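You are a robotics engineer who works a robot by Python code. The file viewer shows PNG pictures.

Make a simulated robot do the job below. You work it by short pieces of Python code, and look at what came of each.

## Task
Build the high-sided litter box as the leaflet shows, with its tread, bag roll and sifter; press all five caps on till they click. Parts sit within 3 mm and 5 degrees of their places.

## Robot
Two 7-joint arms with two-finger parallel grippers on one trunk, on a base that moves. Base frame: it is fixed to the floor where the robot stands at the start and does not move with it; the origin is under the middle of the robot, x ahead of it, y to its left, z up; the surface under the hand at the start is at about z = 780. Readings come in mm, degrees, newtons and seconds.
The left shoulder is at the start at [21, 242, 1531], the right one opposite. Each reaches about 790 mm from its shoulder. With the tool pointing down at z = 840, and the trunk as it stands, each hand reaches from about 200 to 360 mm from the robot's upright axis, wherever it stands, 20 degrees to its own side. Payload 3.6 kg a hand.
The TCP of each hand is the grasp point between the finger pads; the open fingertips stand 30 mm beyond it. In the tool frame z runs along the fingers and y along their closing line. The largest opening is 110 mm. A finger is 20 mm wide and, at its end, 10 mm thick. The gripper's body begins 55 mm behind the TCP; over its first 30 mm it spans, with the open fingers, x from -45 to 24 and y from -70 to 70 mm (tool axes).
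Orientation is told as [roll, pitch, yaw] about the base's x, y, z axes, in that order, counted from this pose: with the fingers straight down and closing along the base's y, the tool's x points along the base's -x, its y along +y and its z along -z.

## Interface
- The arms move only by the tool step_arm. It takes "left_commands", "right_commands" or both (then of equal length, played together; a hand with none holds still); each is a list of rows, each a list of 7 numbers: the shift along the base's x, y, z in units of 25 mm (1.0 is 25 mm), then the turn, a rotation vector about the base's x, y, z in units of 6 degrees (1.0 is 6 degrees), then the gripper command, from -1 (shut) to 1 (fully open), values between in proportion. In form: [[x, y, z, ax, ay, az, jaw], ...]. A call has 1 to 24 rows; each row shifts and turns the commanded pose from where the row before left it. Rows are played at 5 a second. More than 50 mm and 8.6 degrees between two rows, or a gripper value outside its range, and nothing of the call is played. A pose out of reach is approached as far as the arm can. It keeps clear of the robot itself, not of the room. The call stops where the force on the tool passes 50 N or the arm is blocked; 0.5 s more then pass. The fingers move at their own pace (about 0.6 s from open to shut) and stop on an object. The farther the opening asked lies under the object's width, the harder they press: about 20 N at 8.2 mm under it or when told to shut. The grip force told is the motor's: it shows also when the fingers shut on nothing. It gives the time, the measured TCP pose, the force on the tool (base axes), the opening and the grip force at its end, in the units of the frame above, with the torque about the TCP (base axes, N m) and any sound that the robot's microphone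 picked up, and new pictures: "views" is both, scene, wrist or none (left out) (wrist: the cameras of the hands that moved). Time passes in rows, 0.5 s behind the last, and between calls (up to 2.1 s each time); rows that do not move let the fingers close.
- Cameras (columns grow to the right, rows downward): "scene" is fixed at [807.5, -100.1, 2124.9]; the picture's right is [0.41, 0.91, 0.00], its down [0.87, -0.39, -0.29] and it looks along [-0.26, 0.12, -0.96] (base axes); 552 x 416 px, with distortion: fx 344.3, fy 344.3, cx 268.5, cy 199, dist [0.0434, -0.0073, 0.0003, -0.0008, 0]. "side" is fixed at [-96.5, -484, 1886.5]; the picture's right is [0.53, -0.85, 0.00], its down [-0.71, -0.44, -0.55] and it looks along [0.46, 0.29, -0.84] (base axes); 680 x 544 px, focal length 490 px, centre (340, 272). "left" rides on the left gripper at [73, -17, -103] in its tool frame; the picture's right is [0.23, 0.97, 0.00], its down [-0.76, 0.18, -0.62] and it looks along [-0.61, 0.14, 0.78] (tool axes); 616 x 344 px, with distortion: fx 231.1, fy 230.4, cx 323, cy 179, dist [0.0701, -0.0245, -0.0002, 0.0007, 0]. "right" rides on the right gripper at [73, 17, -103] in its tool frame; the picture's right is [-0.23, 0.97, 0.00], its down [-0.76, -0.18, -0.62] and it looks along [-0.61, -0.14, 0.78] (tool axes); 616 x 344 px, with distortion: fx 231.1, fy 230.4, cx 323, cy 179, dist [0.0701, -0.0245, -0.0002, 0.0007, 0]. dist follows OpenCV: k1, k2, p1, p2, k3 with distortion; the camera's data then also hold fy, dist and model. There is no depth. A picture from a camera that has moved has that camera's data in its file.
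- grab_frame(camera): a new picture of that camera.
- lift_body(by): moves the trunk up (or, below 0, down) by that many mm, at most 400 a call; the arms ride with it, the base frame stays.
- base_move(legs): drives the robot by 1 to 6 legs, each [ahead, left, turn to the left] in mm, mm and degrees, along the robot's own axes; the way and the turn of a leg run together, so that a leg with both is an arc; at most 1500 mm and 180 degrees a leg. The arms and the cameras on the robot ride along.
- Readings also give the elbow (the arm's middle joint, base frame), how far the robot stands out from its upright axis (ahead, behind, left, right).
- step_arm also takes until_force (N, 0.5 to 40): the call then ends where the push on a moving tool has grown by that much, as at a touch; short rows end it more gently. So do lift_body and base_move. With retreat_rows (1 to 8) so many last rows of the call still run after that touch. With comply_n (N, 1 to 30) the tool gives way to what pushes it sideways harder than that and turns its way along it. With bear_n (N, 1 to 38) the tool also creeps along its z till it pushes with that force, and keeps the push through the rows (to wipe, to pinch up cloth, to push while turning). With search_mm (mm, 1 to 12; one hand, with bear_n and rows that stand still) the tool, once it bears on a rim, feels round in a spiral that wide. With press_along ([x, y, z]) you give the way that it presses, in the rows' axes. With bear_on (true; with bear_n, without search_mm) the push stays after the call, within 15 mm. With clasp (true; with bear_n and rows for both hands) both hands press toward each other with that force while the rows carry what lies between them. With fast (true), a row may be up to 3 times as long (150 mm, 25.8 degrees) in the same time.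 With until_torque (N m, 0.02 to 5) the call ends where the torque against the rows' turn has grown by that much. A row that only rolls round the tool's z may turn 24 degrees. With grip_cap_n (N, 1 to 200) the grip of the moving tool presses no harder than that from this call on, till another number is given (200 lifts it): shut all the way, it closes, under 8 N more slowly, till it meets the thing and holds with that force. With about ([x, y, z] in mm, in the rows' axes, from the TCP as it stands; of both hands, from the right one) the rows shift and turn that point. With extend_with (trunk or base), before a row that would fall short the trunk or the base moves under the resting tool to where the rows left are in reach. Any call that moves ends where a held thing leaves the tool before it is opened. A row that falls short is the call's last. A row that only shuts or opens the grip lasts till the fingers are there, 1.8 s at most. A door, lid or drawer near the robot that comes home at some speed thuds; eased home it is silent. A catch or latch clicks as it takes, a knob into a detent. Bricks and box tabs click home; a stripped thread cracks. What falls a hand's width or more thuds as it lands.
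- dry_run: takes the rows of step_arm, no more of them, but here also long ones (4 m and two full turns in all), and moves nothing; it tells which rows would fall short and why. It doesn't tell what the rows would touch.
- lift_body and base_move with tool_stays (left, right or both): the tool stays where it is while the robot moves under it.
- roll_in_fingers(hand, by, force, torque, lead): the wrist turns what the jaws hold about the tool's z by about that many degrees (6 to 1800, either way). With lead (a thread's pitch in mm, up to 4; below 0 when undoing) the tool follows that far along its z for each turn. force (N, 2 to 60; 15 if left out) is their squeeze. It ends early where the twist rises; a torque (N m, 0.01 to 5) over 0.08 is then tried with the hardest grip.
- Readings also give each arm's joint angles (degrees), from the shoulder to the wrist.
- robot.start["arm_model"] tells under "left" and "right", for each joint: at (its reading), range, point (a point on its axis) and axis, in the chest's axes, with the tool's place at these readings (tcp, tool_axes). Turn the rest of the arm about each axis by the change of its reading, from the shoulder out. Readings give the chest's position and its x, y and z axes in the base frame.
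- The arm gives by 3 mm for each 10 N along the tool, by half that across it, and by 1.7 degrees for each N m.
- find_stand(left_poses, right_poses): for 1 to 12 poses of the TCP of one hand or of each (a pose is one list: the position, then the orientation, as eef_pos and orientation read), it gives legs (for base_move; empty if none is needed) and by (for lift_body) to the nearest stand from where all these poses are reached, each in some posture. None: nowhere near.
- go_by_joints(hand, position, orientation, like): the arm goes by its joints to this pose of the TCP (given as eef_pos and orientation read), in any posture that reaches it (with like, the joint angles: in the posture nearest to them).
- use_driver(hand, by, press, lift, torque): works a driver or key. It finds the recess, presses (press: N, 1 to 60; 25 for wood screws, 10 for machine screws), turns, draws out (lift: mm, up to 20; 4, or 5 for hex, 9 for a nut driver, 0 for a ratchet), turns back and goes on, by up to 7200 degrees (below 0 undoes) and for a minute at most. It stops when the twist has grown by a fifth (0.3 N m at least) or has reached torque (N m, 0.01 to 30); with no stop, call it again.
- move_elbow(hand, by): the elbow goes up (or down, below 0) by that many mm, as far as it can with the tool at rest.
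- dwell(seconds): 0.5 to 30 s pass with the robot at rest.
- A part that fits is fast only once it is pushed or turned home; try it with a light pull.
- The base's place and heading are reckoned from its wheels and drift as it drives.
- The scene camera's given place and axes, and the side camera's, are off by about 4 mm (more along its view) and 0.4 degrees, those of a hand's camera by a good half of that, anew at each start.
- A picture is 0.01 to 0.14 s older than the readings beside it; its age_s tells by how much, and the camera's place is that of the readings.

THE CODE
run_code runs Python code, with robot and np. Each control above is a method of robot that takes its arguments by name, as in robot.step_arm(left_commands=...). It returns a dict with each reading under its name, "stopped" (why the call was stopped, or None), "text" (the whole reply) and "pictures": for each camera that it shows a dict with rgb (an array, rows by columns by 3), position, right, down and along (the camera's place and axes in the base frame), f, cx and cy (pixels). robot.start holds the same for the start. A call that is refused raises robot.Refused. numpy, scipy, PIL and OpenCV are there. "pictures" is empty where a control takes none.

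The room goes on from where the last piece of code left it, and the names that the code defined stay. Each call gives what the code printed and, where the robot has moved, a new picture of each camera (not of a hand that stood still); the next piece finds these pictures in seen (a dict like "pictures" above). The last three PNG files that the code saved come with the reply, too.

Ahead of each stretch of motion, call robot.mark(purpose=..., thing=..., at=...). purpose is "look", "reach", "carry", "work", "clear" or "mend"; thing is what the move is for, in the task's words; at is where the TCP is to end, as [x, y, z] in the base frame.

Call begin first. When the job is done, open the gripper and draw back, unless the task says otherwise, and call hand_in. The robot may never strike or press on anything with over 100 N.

Request:
begin()

```text
The code runs in /workdir/runs/start0.
t: 0.0
left_eef_pos: [405.0, 68.2, 1096.1]
left_orientation: [0.0, 0.0, 0.1]
left_contact_force: [-0.2, 0.2, 0.3]
left_wrist_torque: [0.03, -0.02, 0.0]
left_opening: 110.0
left_finger_force: 0.1
left_joint angles: [24.8, 2.6, -37.4, 83.5, 62.1, -127.0, 82.8]
left_elbow: [172.2, 236.4, 1256.3]
right_eef_pos: [412.3, -307.9, 1148.6]
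right_orientation: [0.1, 0.0, 0.0]
right_contact_force: [0.0, -0.4, 0.6]
right_wrist_torque: [0.0, 0.03, 0.0]
right_opening: 110.1
right_finger_force: 0.0
right_joint angles: [21.7, -10.5, 22.8, 97.4, 100.7, 148.2, 93.8]
right_elbow: [158.8, -196.2, 1252.2]
trunk travel left (down, up): [-644.0, 120.0]
robot x, y, heading: [-2.3, -0.0, 0.2]
stands out: [460.0, 288.0, 309.0, 378.0]
chest position: [1.6, 0.6, 1531.0]
chest axes: [[1.0, 0.0, -0.0037], [0.0, 1.0, 0.0001], [0.0037, -0.0001, 1.0]]
at 0 s; pictures: scene, right, left, side
```

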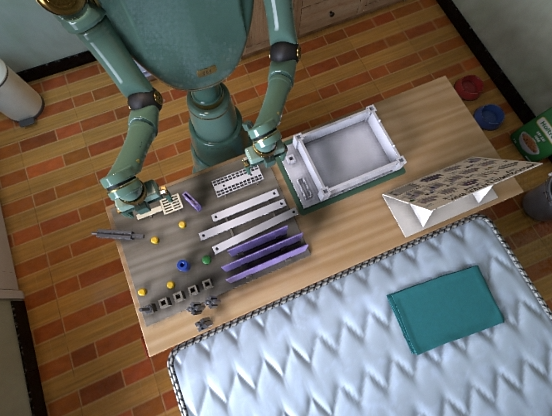

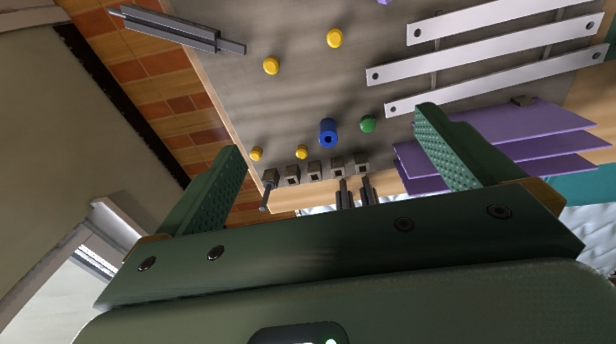

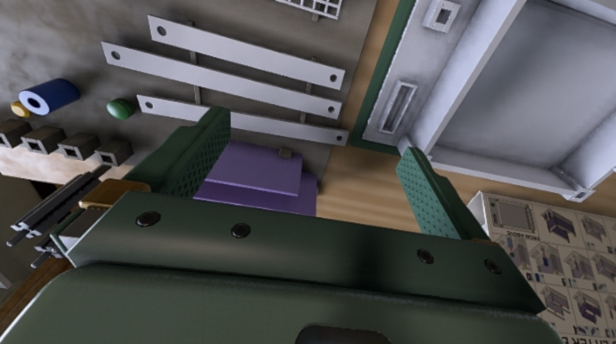

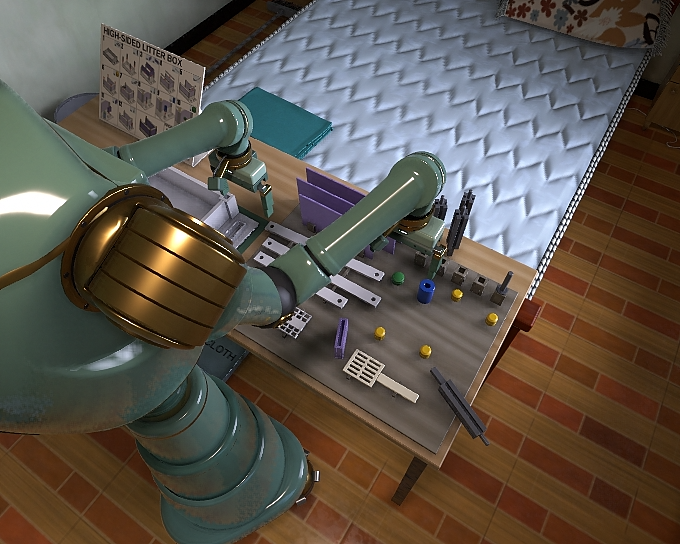

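```python
import numpy as np, cv2, os
from PIL import Image
print(os.getcwd())
print(robot.start.keys())
for k,v in robot.start['pictures'].items():
    print(k,{a:(b if a!='rgb' else b.shape) for a,b in v.items()})
print(robot.start['arm_model'])
P=robot.start['pictures']
def crop(p,x0,y0,x1,y1,s,name):
    im=p['rgb'] if isinstance(p,dict) else p
    c=im[y0:y1,x0:x1]
    c=cv2.resize(c,None,fx=s,fy=s,interpolation=cv2.INTER_CUBIC)
    Image.fromarray(c).save(name)
crop(P['side'],80,10,230,170,7,'a.png')
crop(P['scene'],80,90,420,350,4,'b.png')
crop(P['side'],220,140,550,460,4,'c.png')
```

```text
/workdir/runs/start0
dict_keys(['stopped', 'text', 't', 'left_eef_pos', 'left_orientation', 'left_contact_force', 'left_wrist_torque', 'left_opening', 'left_finger_force', 'left_joint angles', 'left_elbow', 'right_eef_pos', 'right_orientation', 'right_contact_force', 'right_wrist_torque', 'right_opening', 'right_finger_force', 'right_joint angles', 'right_elbow', 'trunk travel left (down, up)', 'robot x, y, heading', 'stands out', 'chest position', 'chest axes', 'pictures', 'arm_model'])
scene {'position': array([ 807.5, -100.1, 2124.9]), 'right': array([0.4112, 0.9115, 0.    ]), 'down': array([ 0.8724, -0.3935, -0.29  ]), 'along': array([-0.2643,  0.1192, -0.957 ]), 'f': 344.3, 'cx': 268.5, 'cy': 199.0, 'fy': 344.3, 'dist': array([ 0.0434, -0.0073,  0.0003, -0.0008,  0.    ]), 'model': 'radial', 'age_s': 0.025, 'rgb': (416, 552, 3)}
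right {'position': array([ 339.7, -289.9, 1250.6]), 'right': array([0.226 , 0.9741, 0.0012]), 'down': array([ 0.7627, -0.1777,  0.6219]), 'along': array([ 0.606 , -0.1396, -0.7831]), 'f': 231.1, 'cx': 323.0, 'cy': 179.0, 'fy': 230.4, 'dist': array([ 0.0701, -0.0245, -0.0002,  0.0007,  0.    ]), 'model': 'radial', 'age_s': 0.034, 'rgb': (344, 616, 3)}
left {'position': array([ 333.5,   51. , 1198.7]), 'right': array([-2.281e-01,  9.736e-01, -3.000e-04]), 'down': array([0.7614, 0.1786, 0.6232]), 'along': array([ 0.6069,  0.1419, -0.782 ]), 'f': 231.1, 'cx': 323.0, 'cy': 179.0, 'fy': 230.4, 'dist': array([ 0.0701, -0.0245, -0.0002,  0.0007,  0.    ]), 'model': 'radial', 'age_s': 0.046, 'rgb': (344, 616, 3)}
side {'position': array([ -96.5, -484. , 1886.5]), 'right': array([ 0.5275, -0.8496,  0.    ]), 'down': array([-0.7111, -0.4415, -0.5472]), 'along': array([ 0.4649,  0.2887, -0.837 ]), 'f': 490.1, 'cx': 340.0, 'cy': 272.0, 'age_s': 0.017, 'rgb': (544, 680, 3)}
{'left': {'at': [24.82, 2.55, -37.44, 83.48, 62.07, -127.02, 82.76], 'range': [[-66.0, 170.0], [-23.0, 147.0], [-147.0, 147.0], [2.0, 144.0], [-164.0, 164.0], [-164.0, 164.0], [-172.0, 172.0]], 'point': [[19.5, 173.8, 0.2], [19.5, 241.8, 0.2], [58.7, 246.0, -84.6], [171.8, 238.0, -273.6], [252.9, 186.1, -282.1], [404.6, 68.9, -242.1], [404.8, 68.9, -297.1]], 'axis': [[0.0, -1.0, 0.0001], [0.9075, 0.0, 0.4201], [-0.4197, -0.0445, 0.9066], [-0.5368, -0.7932, -0.2875], [-0.7748, 0.5983, -0.2041], [-0.8607, -0.1091, 0.4972], [-0.0034, 0.0001, 1.0]], 'slides': [False, False, False, False, False, False, False], 'tcp': [405.3, 68.9, -432.1], 'tool_axes': [[-1.0, -0.0001, -0.0034], [-0.0001, 1.0, -0.0001], [0.0034, -0.0001, -1.0]]}, 'right': {'at': [21.7, -10.52, 22.81, 97.39, 100.75, 148.24, 93.84], 'range': [[-66.0, 170.0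], [-23.0, 147.0], [-147.0, 147.0], [2.0, 144.0], [-164.0, 164.0], [-164.0, 164.0], [-172.0, 172.0]], 'point': [[19.5, -173.6, 0.3], [19.5, -241.6, 0.3], [53.5, -224.5, -85.2], [158.7, -195.8, -276.7], [248.9, -228.9, -266.1], [411.1, -307.5, -189.6], [411.4, -307.5, -244.6]], 'axis': [[0.0, -1.0, 0.0001], [-0.929, 0.0, -0.37], [0.3638, 0.1825, -0.9134], [-0.2978, -0.9063, -0.2997], [0.8285, -0.4014, 0.3905], [0.8659, 0.0579, -0.4968], [0.0039, 0.0002, -1.0]], 'slides': [False, False, False, False, False, False, False], 'tcp': [411.9, -307.5, -379.6], 'tool_axes': [[-1.0, 0.0001, -0.0039], [0.0001, 1.0, 0.0002], [0.0039, 0.0002, -1.0]]}}
at 0 s; pictures: a.png, b.png, c.png
```

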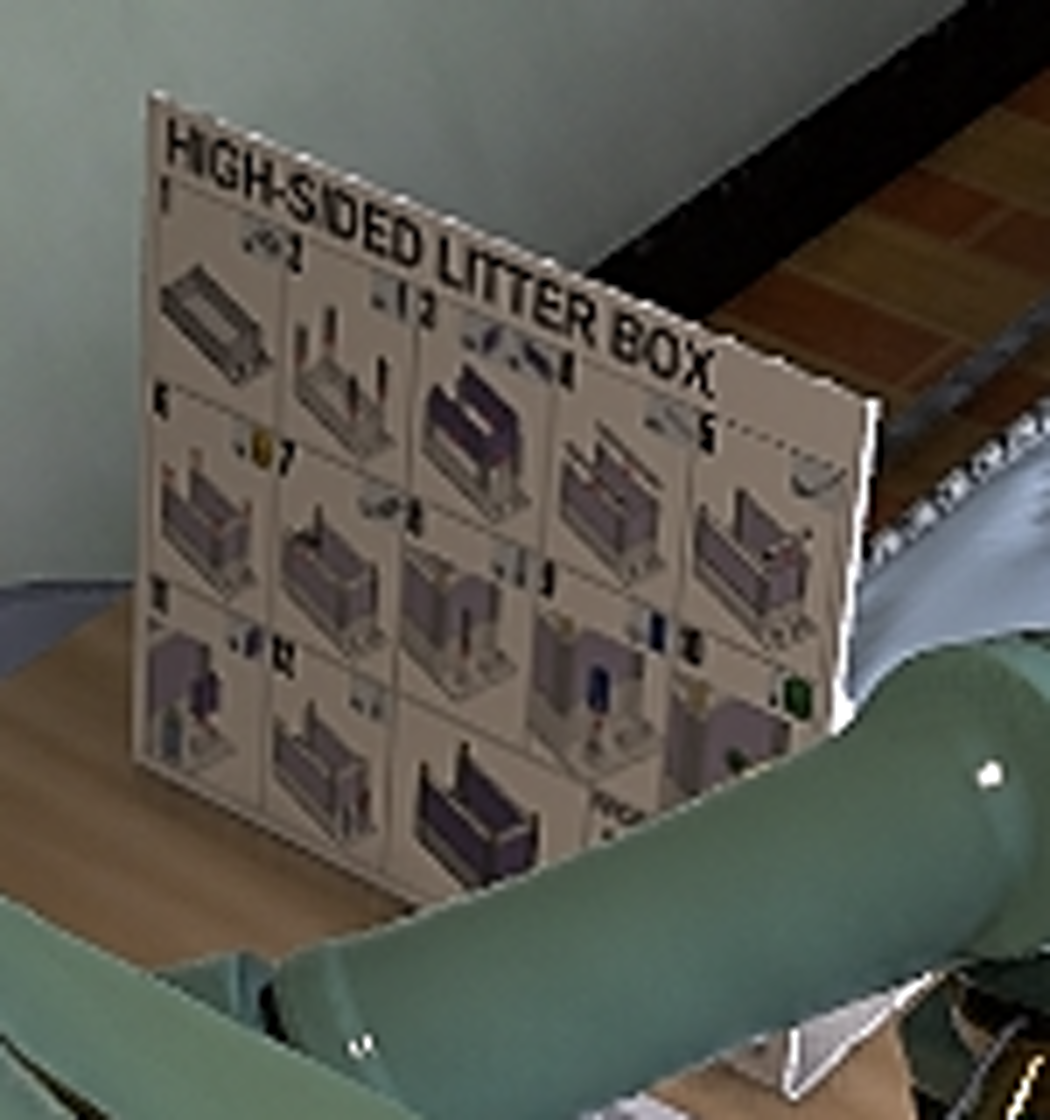

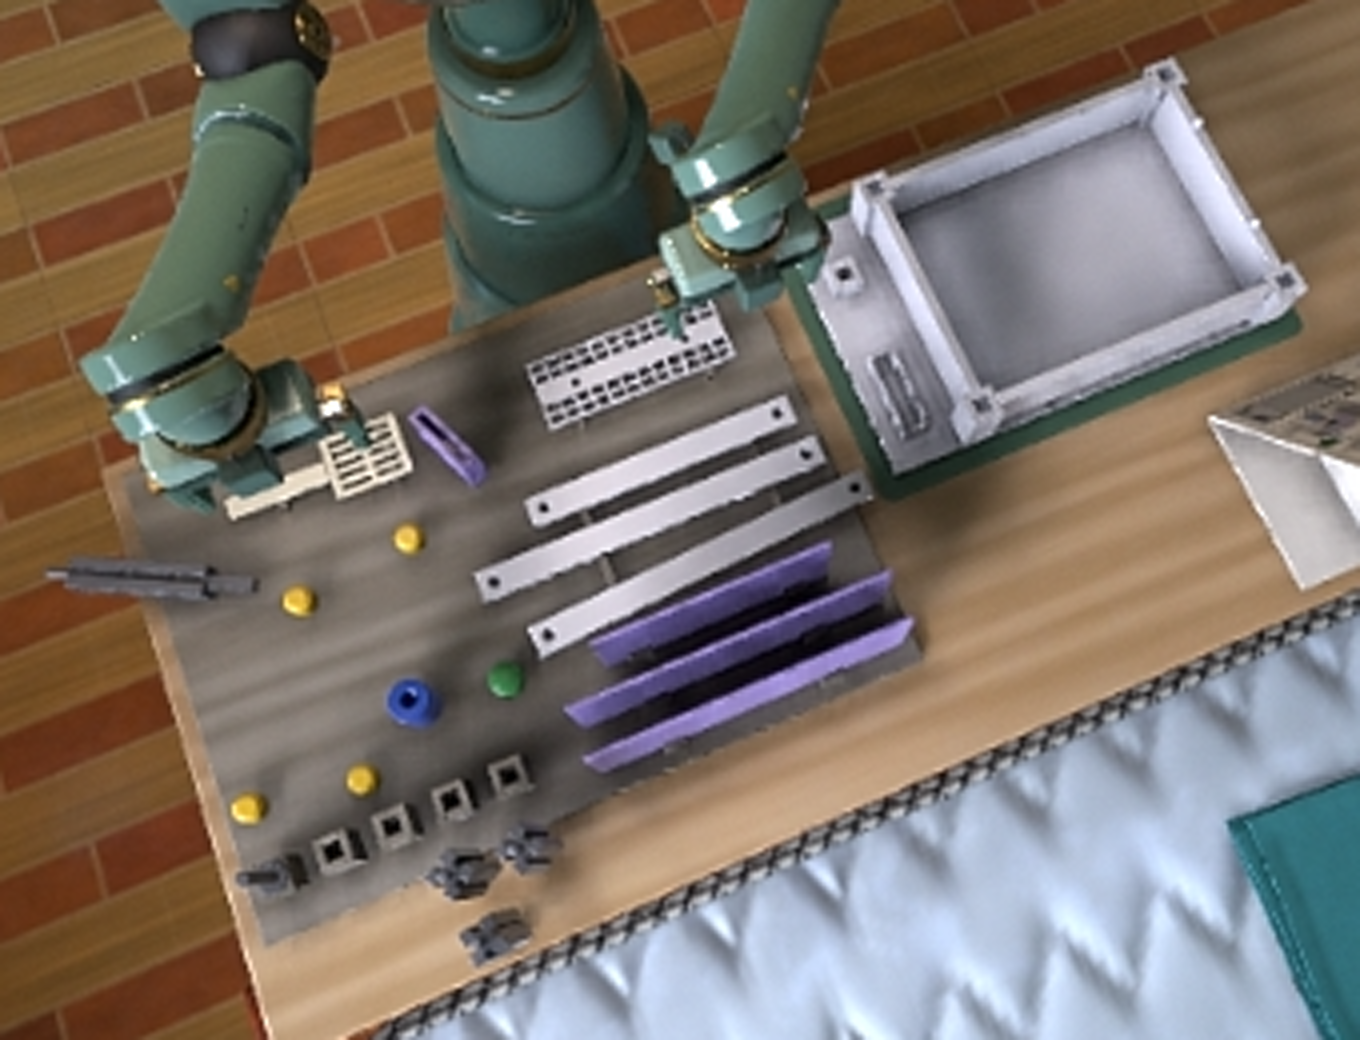

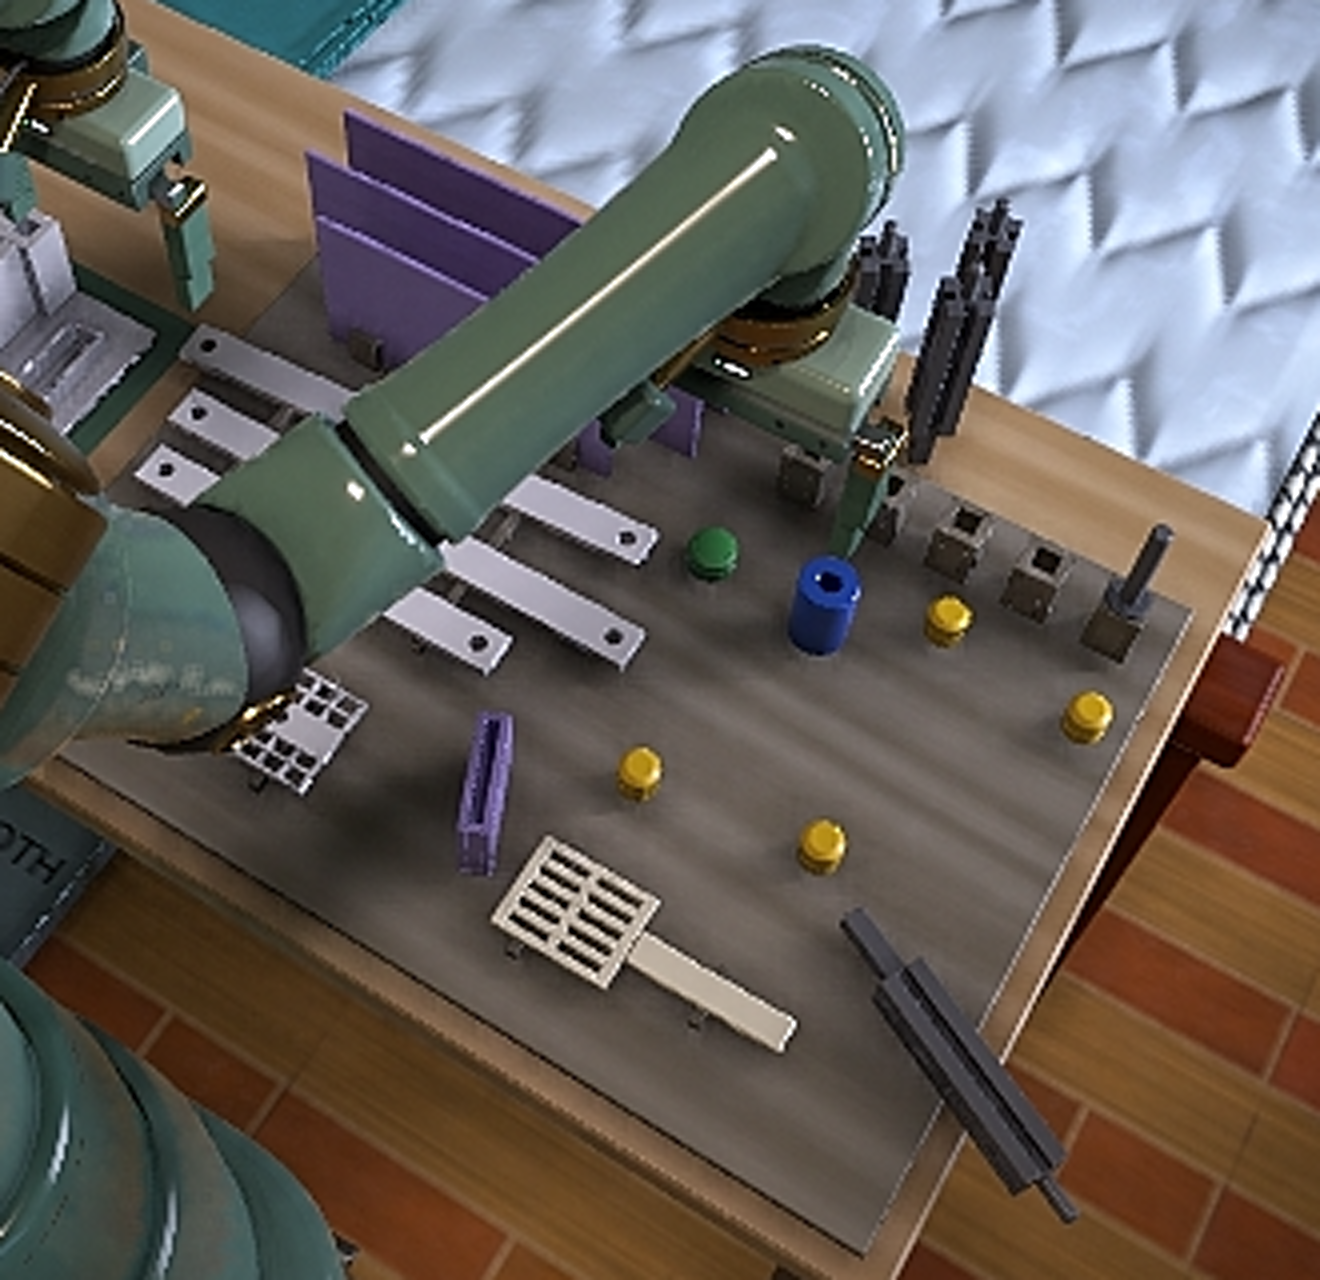

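```python
F={}
for c in ['scene','side','left','right']:
    r=robot.grab_frame(camera=c)
    F[c]=r['pictures'][c]
print(r['text'])
crop(F['scene'],80,90,420,350,4,'b.png')
crop(F['side'],220,140,550,460,4,'c.png')
crop(F['right'],90,0,616,230,3,'a.png')
```

```text
taken
at 0 s; pictures: b.png, c.png, a.png
```

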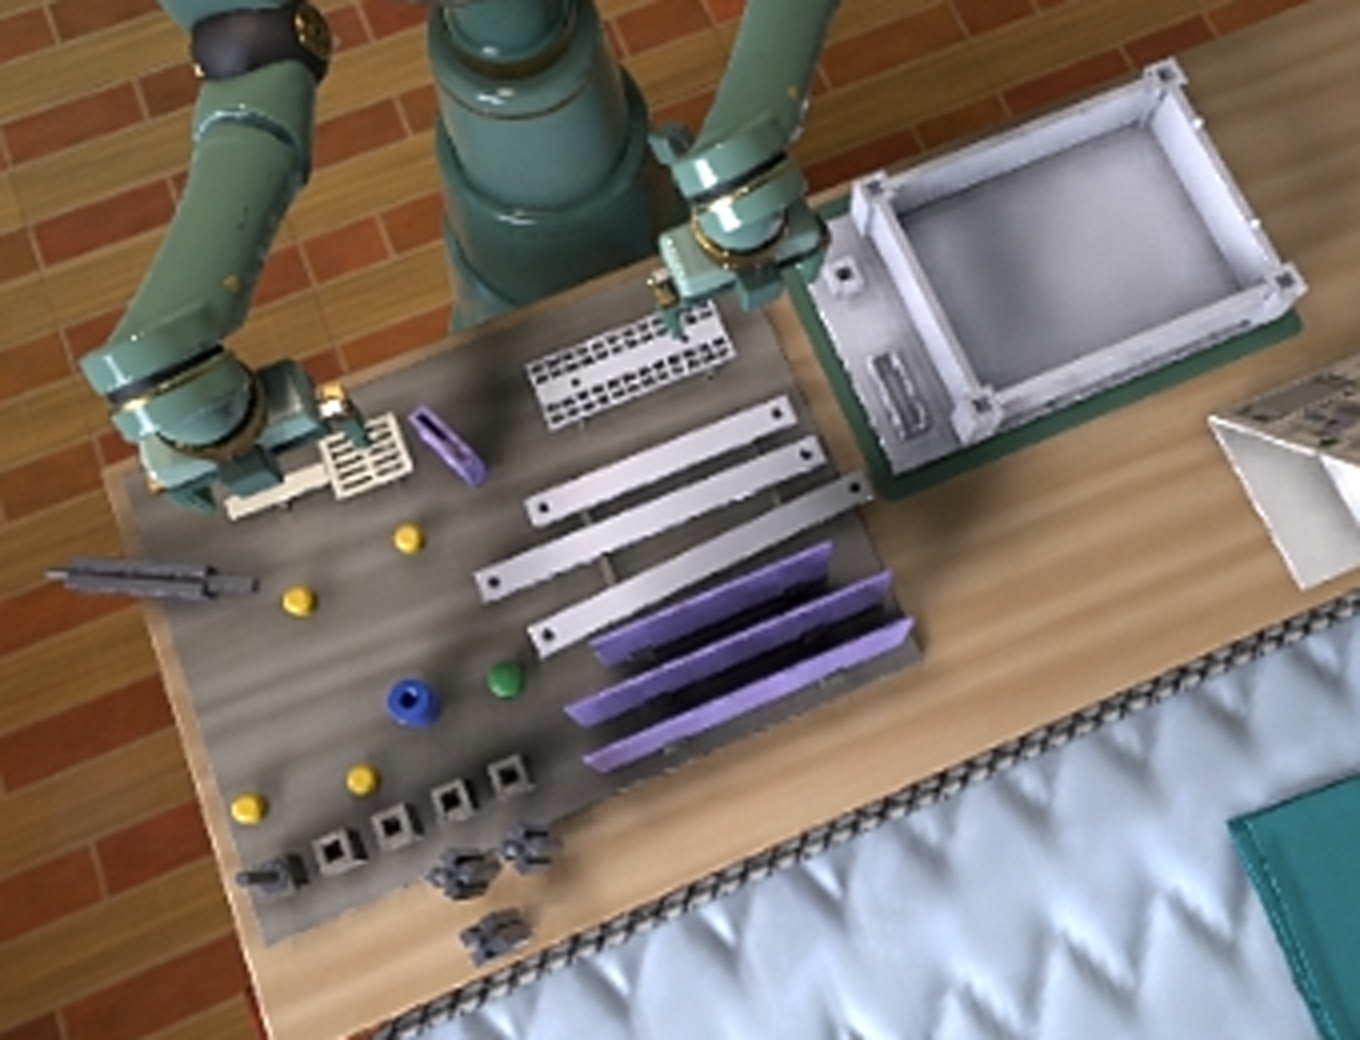

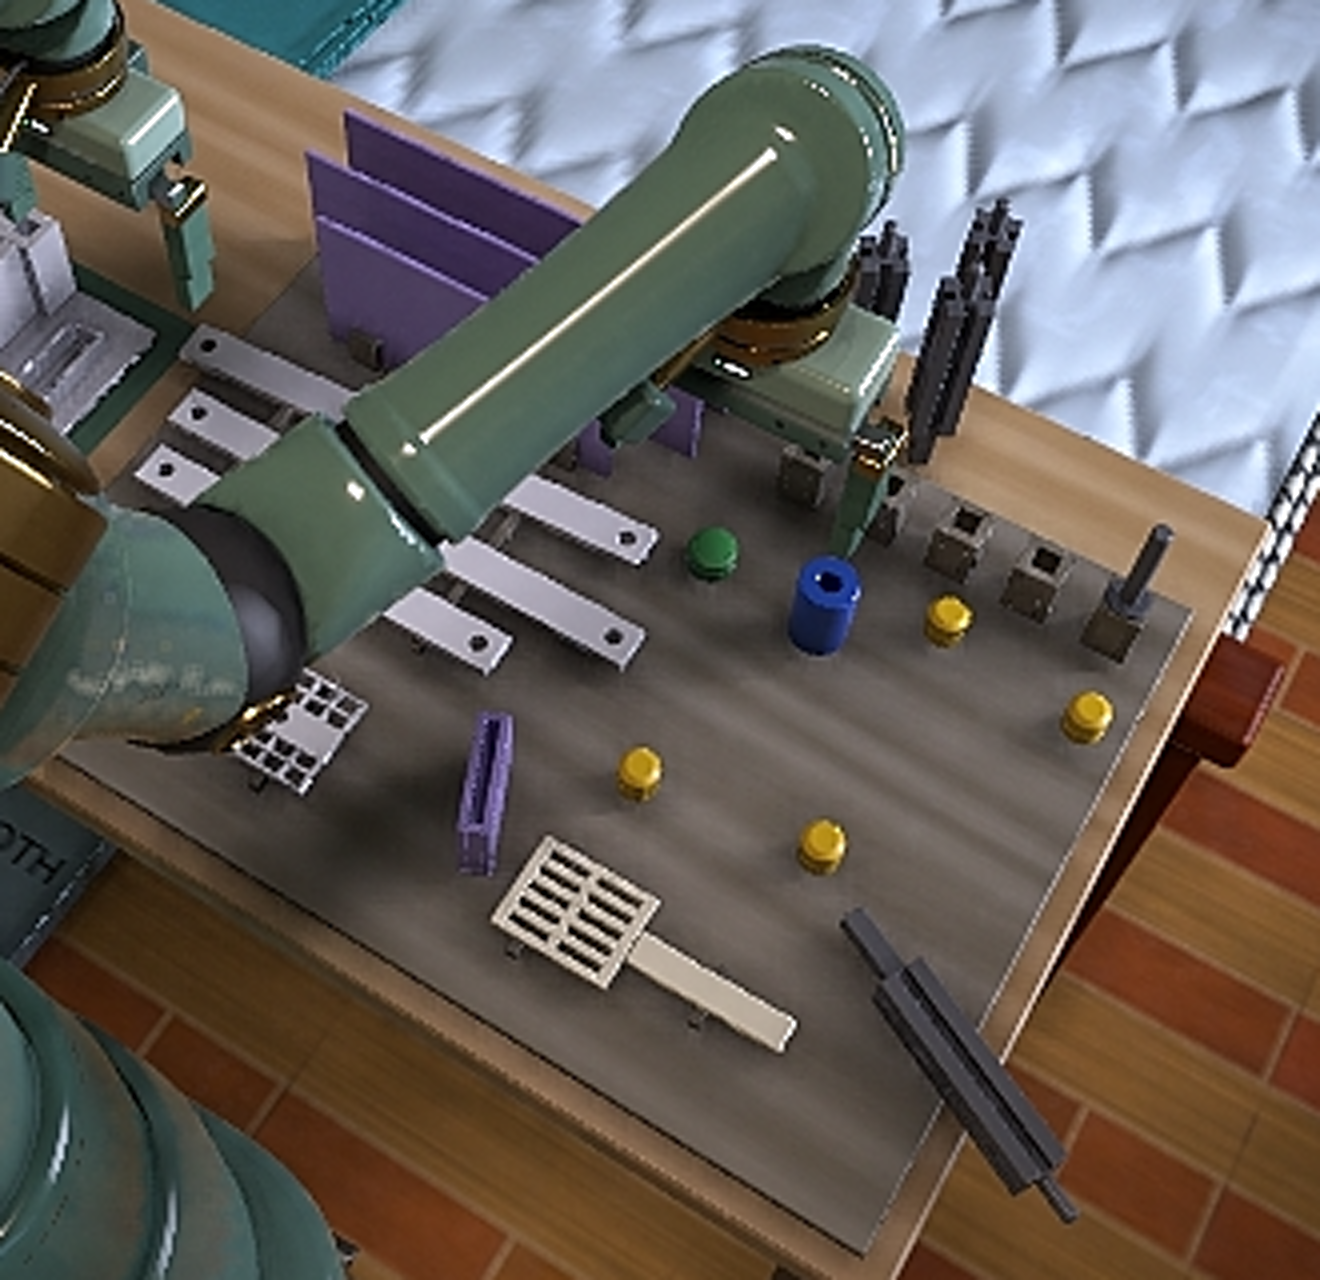

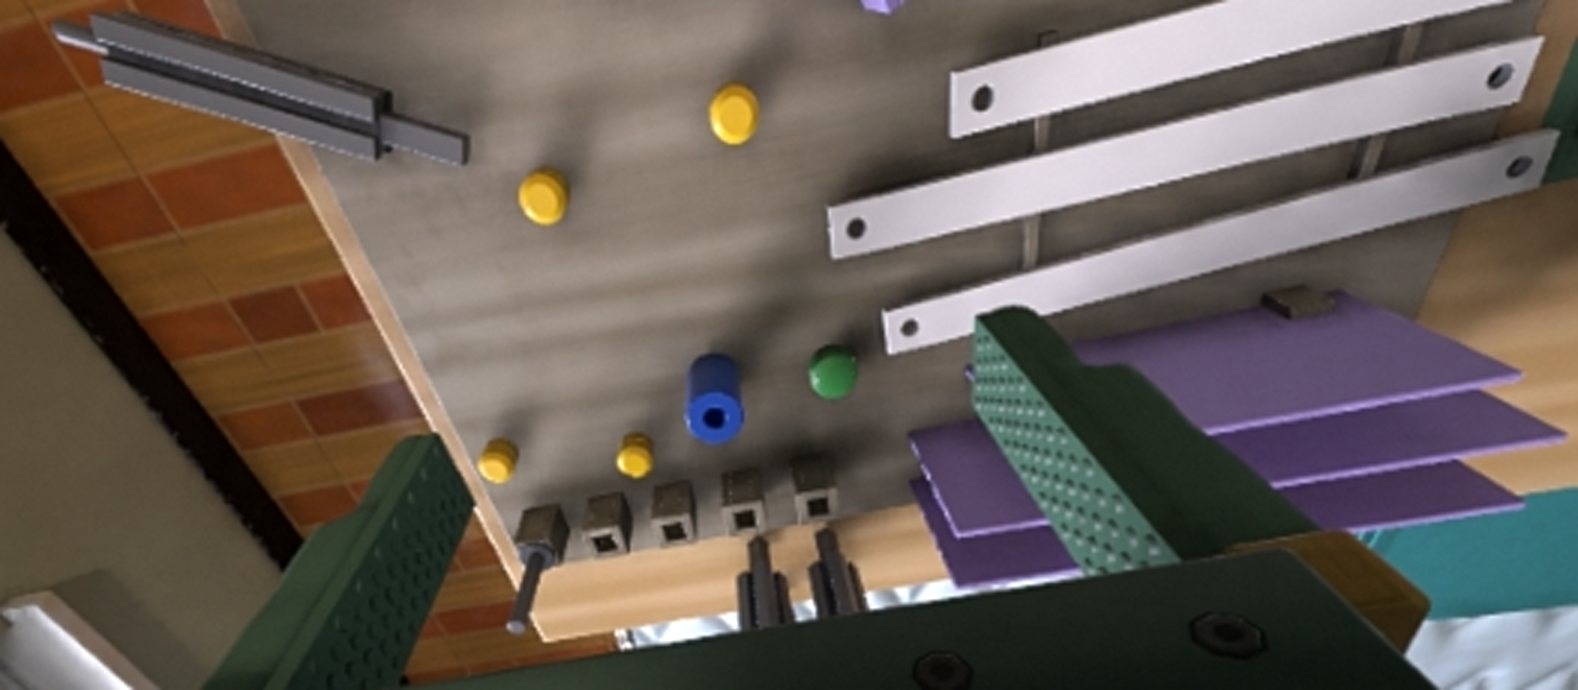

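```python
def camK(p):
    return np.array([[p['f'],0,p['cx']],[0,p.get('fy',p['f']),p['cy']],[0,0,1.]])
def camR(p):
    R=np.array([p['right'],p['down'],p['along']],float)
    U,_,V=np.linalg.svd(R); return U@V
def camD(p): return np.array(p.get('dist',np.zeros(5)),float)
def ray(p,u,v):
    n=cv2.undistortPointsIter(np.array([[[u,v]]],float),camK(p),camD(p),None,None,(3,50,1e-9))[0,0]
    d=camR(p).T@np.array([n[0],n[1],1.]); return np.array(p['position'],float),d/np.linalg.norm(d)
def onz(p,u,v,z):
    o,d=ray(p,u,v); return o+d*(z-o[2])/d[2]
def proj(p,X):
    X=np.atleast_2d(np.array(X,float))
    c=(X-p['position'])@camR(p).T
    uv,_=cv2.projectPoints(c.reshape(-1,1,3),np.zeros(3),np.zeros(3),camK(p),camD(p))
    return uv.reshape(-1,2)
def tri(*obs):
    A=np.zeros((3,3));b=np.zeros(3)
    for p,u,v in obs:
        o,d=ray(p,u,v); M=np.eye(3)-np.outer(d,d); A+=M;b+=M@o
    X=np.linalg.solve(A,b)
    res=[np.round(proj(p,X)[0]-[u,v],1).tolist() for p,u,v in obs]
    return np.round(X,1),res
def un(x0,y0,s): return lambda u,v:(x0+(u+.5)/s-.5,y0+(v+.5)/s-.5)
sc=un(80,90,4); sd=un(220,140,4); rt=un(90,0,3)
S,D,R_,L_=F['scene'],F['side'],F['right'],F['left']
pts={'post tenon end':[(255,585),(853,918),(465,150)],
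'post pin end':[(48,573),(1072,1215),(55,30)],
'cap1':[(408,537),(641,765),(735,115)],
'cap2':[(297,601),(824,838),(543,198)],
'cap3':[(360,780),(950,610),(635,460)],
'cap4':[(246,808),(1090,708),(496,463)],
'green':[(505,680),(714,545),(833,373)],
'roll':[(407,700),(830,580),(714,417)],
'spindle top':[(243,879),(1165,530),(518,627)],
'sock4':[(333,851),(1047,560),(604,541)],
'sock3':[(392,827),(968,522),(674,530)],
'railshort hole':[(543,508),(478,643),(982,98)],
'rail mid hole':[(493,583),(613,637),(856,229)],
'rail far hole':[(547,636),(627,538),(909,327)],
'rail mid hole L':[(806,455),(198,413),(1500,75)],
'rail far hole L':[(854,488),(208,346),(1519,166)],
}
for k,v in pts.items():
    print(k,tri((S,*sc(*v[0])),(D,*sd(*v[1])),(R_,*rt(*v[2]))))
print('post bottoms', onz(R_,*rt(757,540),780), onz(R_,*rt(825,532),780), onz(D,*sd(920,460),780))
```

```text
post tenon end (array([ 383.8, -435.1,  811.7]), [[-0.0, 0.4], [-1.5, -0.1], [-1.6, 0.4]])
post pin end (array([ 293. , -608.3,  813.5]), [[0.1, 0.6], [-1.5, 0.1], [-2.0, 0.1]])
cap1 (array([ 400.8, -285.5,  820.5]), [[-0.2, 0.1], [-1.0, 0.1], [-0.5, 1.1]])
cap2 (array([ 415.9, -400.5,  819.5]), [[0.3, -0.1], [-1.1, 0.3], [-1.2, 1.6]])
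cap3 (array([ 596.7, -399.8,  819. ]), [[0.6, -0.3], [-0.9, 1.2], [-0.8, 2.1]])
cap4 (array([ 577.7, -501.3,  817.6]), [[0.8, -0.1], [-1.2, 1.5], [-1.2, 2.3]])
green (array([ 564.9, -249.1,  812.9]), [[0.1, -0.3], [-0.7, 1.3], [-0.1, 2.3]])
roll (array([ 553.8, -330.8,  857.1]), [[0.2, -0.2], [-0.8, 0.9], [-0.5, 1.7]])
spindle top (array([ 649.1, -491.4,  917.6]), [[0.5, 0.3], [-1.4, 1.3], [-1.2, 1.8]])
sock4 (array([ 648.5, -437.7,  840. ]), [[0.4, 0.0], [-1.1, 1.3], [-0.6, 1.8]])
sock3 (array([ 650.6, -383.5,  838.7]), [[0.5, -0.1], [-0.9, 1.0], [-0.8, 1.6]])
railshort hole (array([ 425.1, -156.6,  812.5]), [[-0.2, 0.0], [-0.3, 0.3], [0.2, 0.7]])
rail mid hole (array([ 474. , -226.7,  812.3]), [[0.1, -0.2], [-0.3, 0.2], [-0.4, 0.9]])
rail far hole (array([ 542.7, -198.1,  812. ]), [[0.1, -0.2], [-0.3, 0.6], [-0.1, 1.3]])
rail mid hole L (array([480.1, 102.7, 807.2]), [[-0.0, -0.2], [-0.1, 0.5], [-0.2, 1.3]])
rail far hole L (array([530.7, 131.5, 807.4]), [[-0.0, -0.1], [-0.2, 0.4], [-0.2, 1.1]])
post bottoms [ 717.27240079 -326.10136109  780.        ] [ 721.808892   -267.75621982  780.        ] [ 726.45134254 -329.32940815  780.        ]
at 0 s; pictures: none, as the robot has not moved
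```

```python
crop(F['scene'],130,270,240,345,12,'a.png')
crop(F['side'],410,175,530,315,9,'b.png')
crop(F['left'],0,60,160,290,6,'c.png')
```

```text
at 0 s; pictures: a.png, b.png, c.png
```

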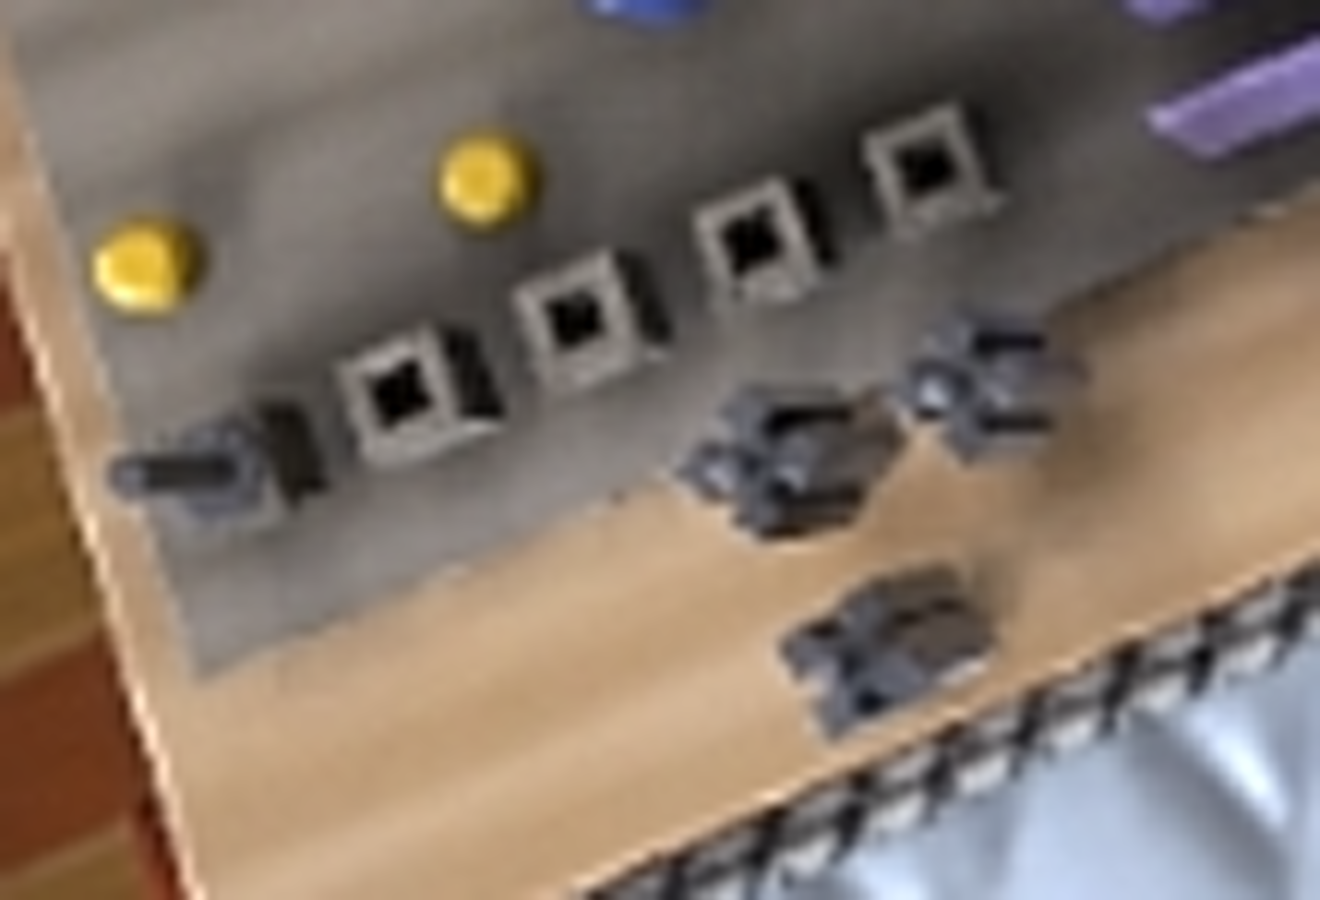

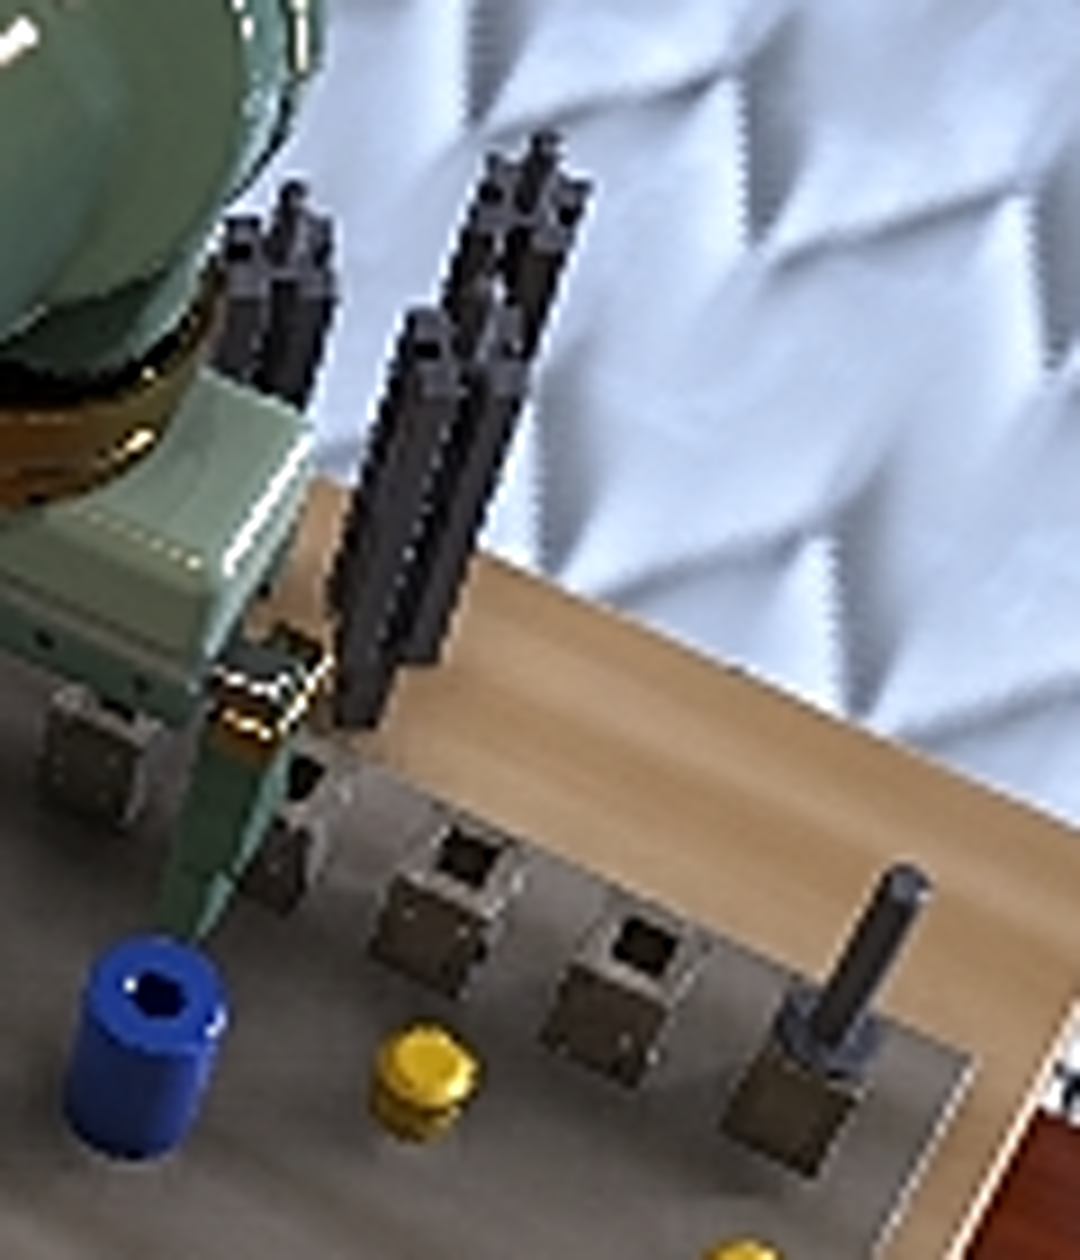

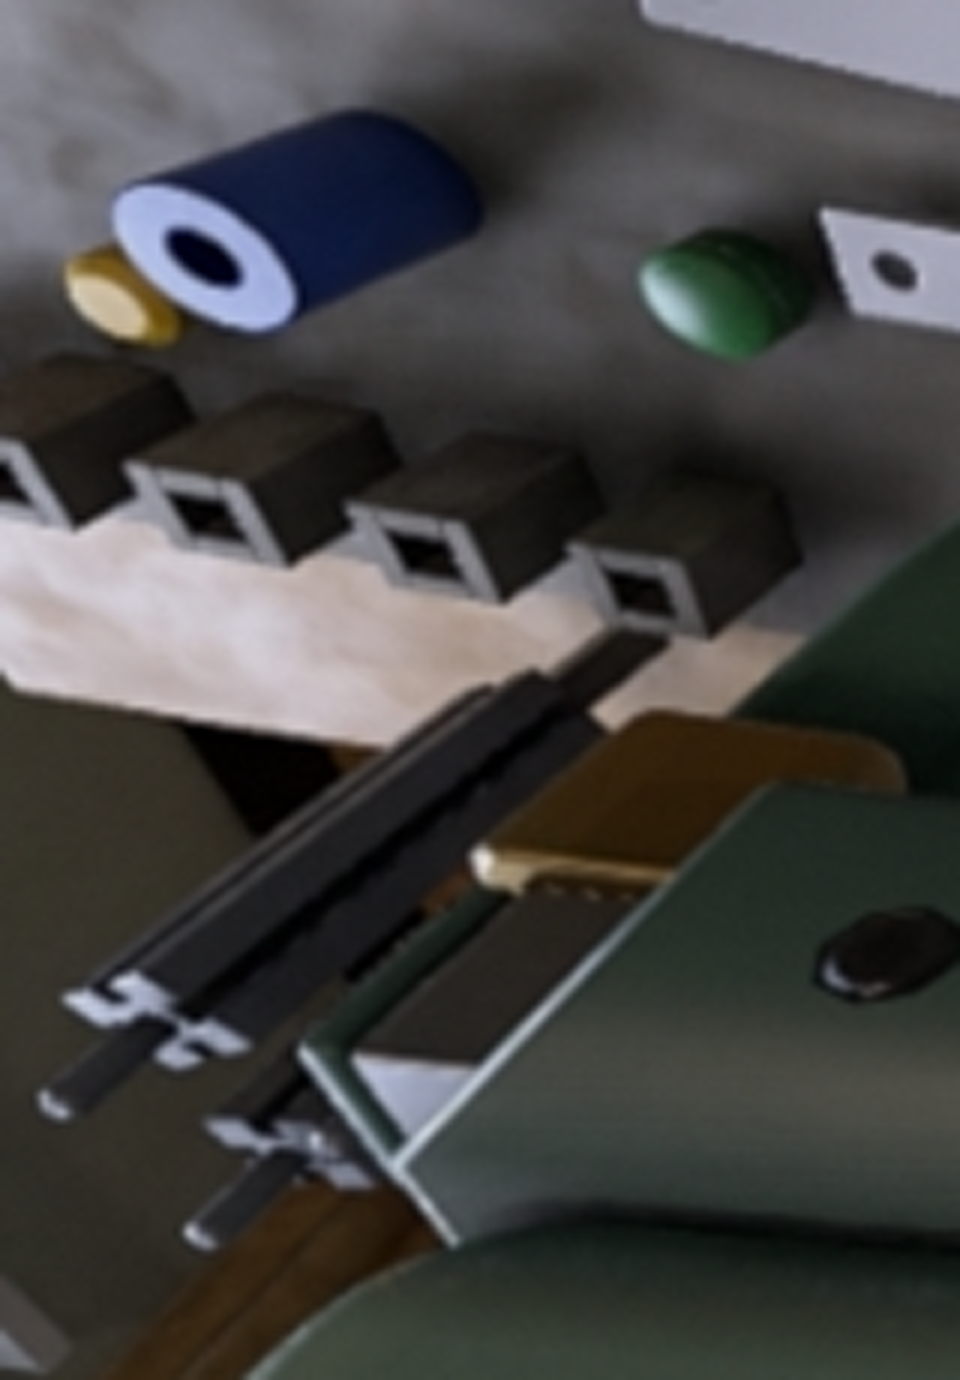

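```python
crop(F['scene'],270,95,420,225,9,'a.png')
crop(F['left'],330,0,616,344,4,'b.png')
crop(F['scene'],370,140,552,250,7,'c.png')
s2=un(130,270,12); d2=un(410,175,9); l2=un(0,60,6)
print(tri((S,*s2(930,392)),(D,*d2(293,188)),(L_,*l2(55,1103))))
print(tri((S,*s2(715,470)),(D,*d2(497,258))))
print(tri((S,*s2(835,668)),(D,*d2(545,138)),(L_,*l2(200,1238))))
print('mat corner',tri((S,*sc(265,945)),(D,*sd(1190,607))))
print('mat corner',tri((S,*sc(118,487)),(D,*sd(864,1253))))
```

```text
(array([ 708.3, -280.6, 1000.6]), [[-4.4, -3.7], [3.0, 2.6], [19.7, 9.4]])
(array([ 718.8, -328.4, 1000.4]), [[0.3, -0.3], [0.5, 0.0]])
(array([ 777.1, -319.2,  985.8]), [[0.6, 0.0], [0.1, 0.5], [-1.4, 0.5]])
mat corner (array([ 694.2, -529. ,  804.3]), [[-0.1, 0.0], [-0.1, -0.0]])
mat corner (array([ 225.9, -528.3,  792.7]), [[0.5, -0.4], [1.1, 0.2]])
at 0 s; pictures: a.png, b.png, c.png
```

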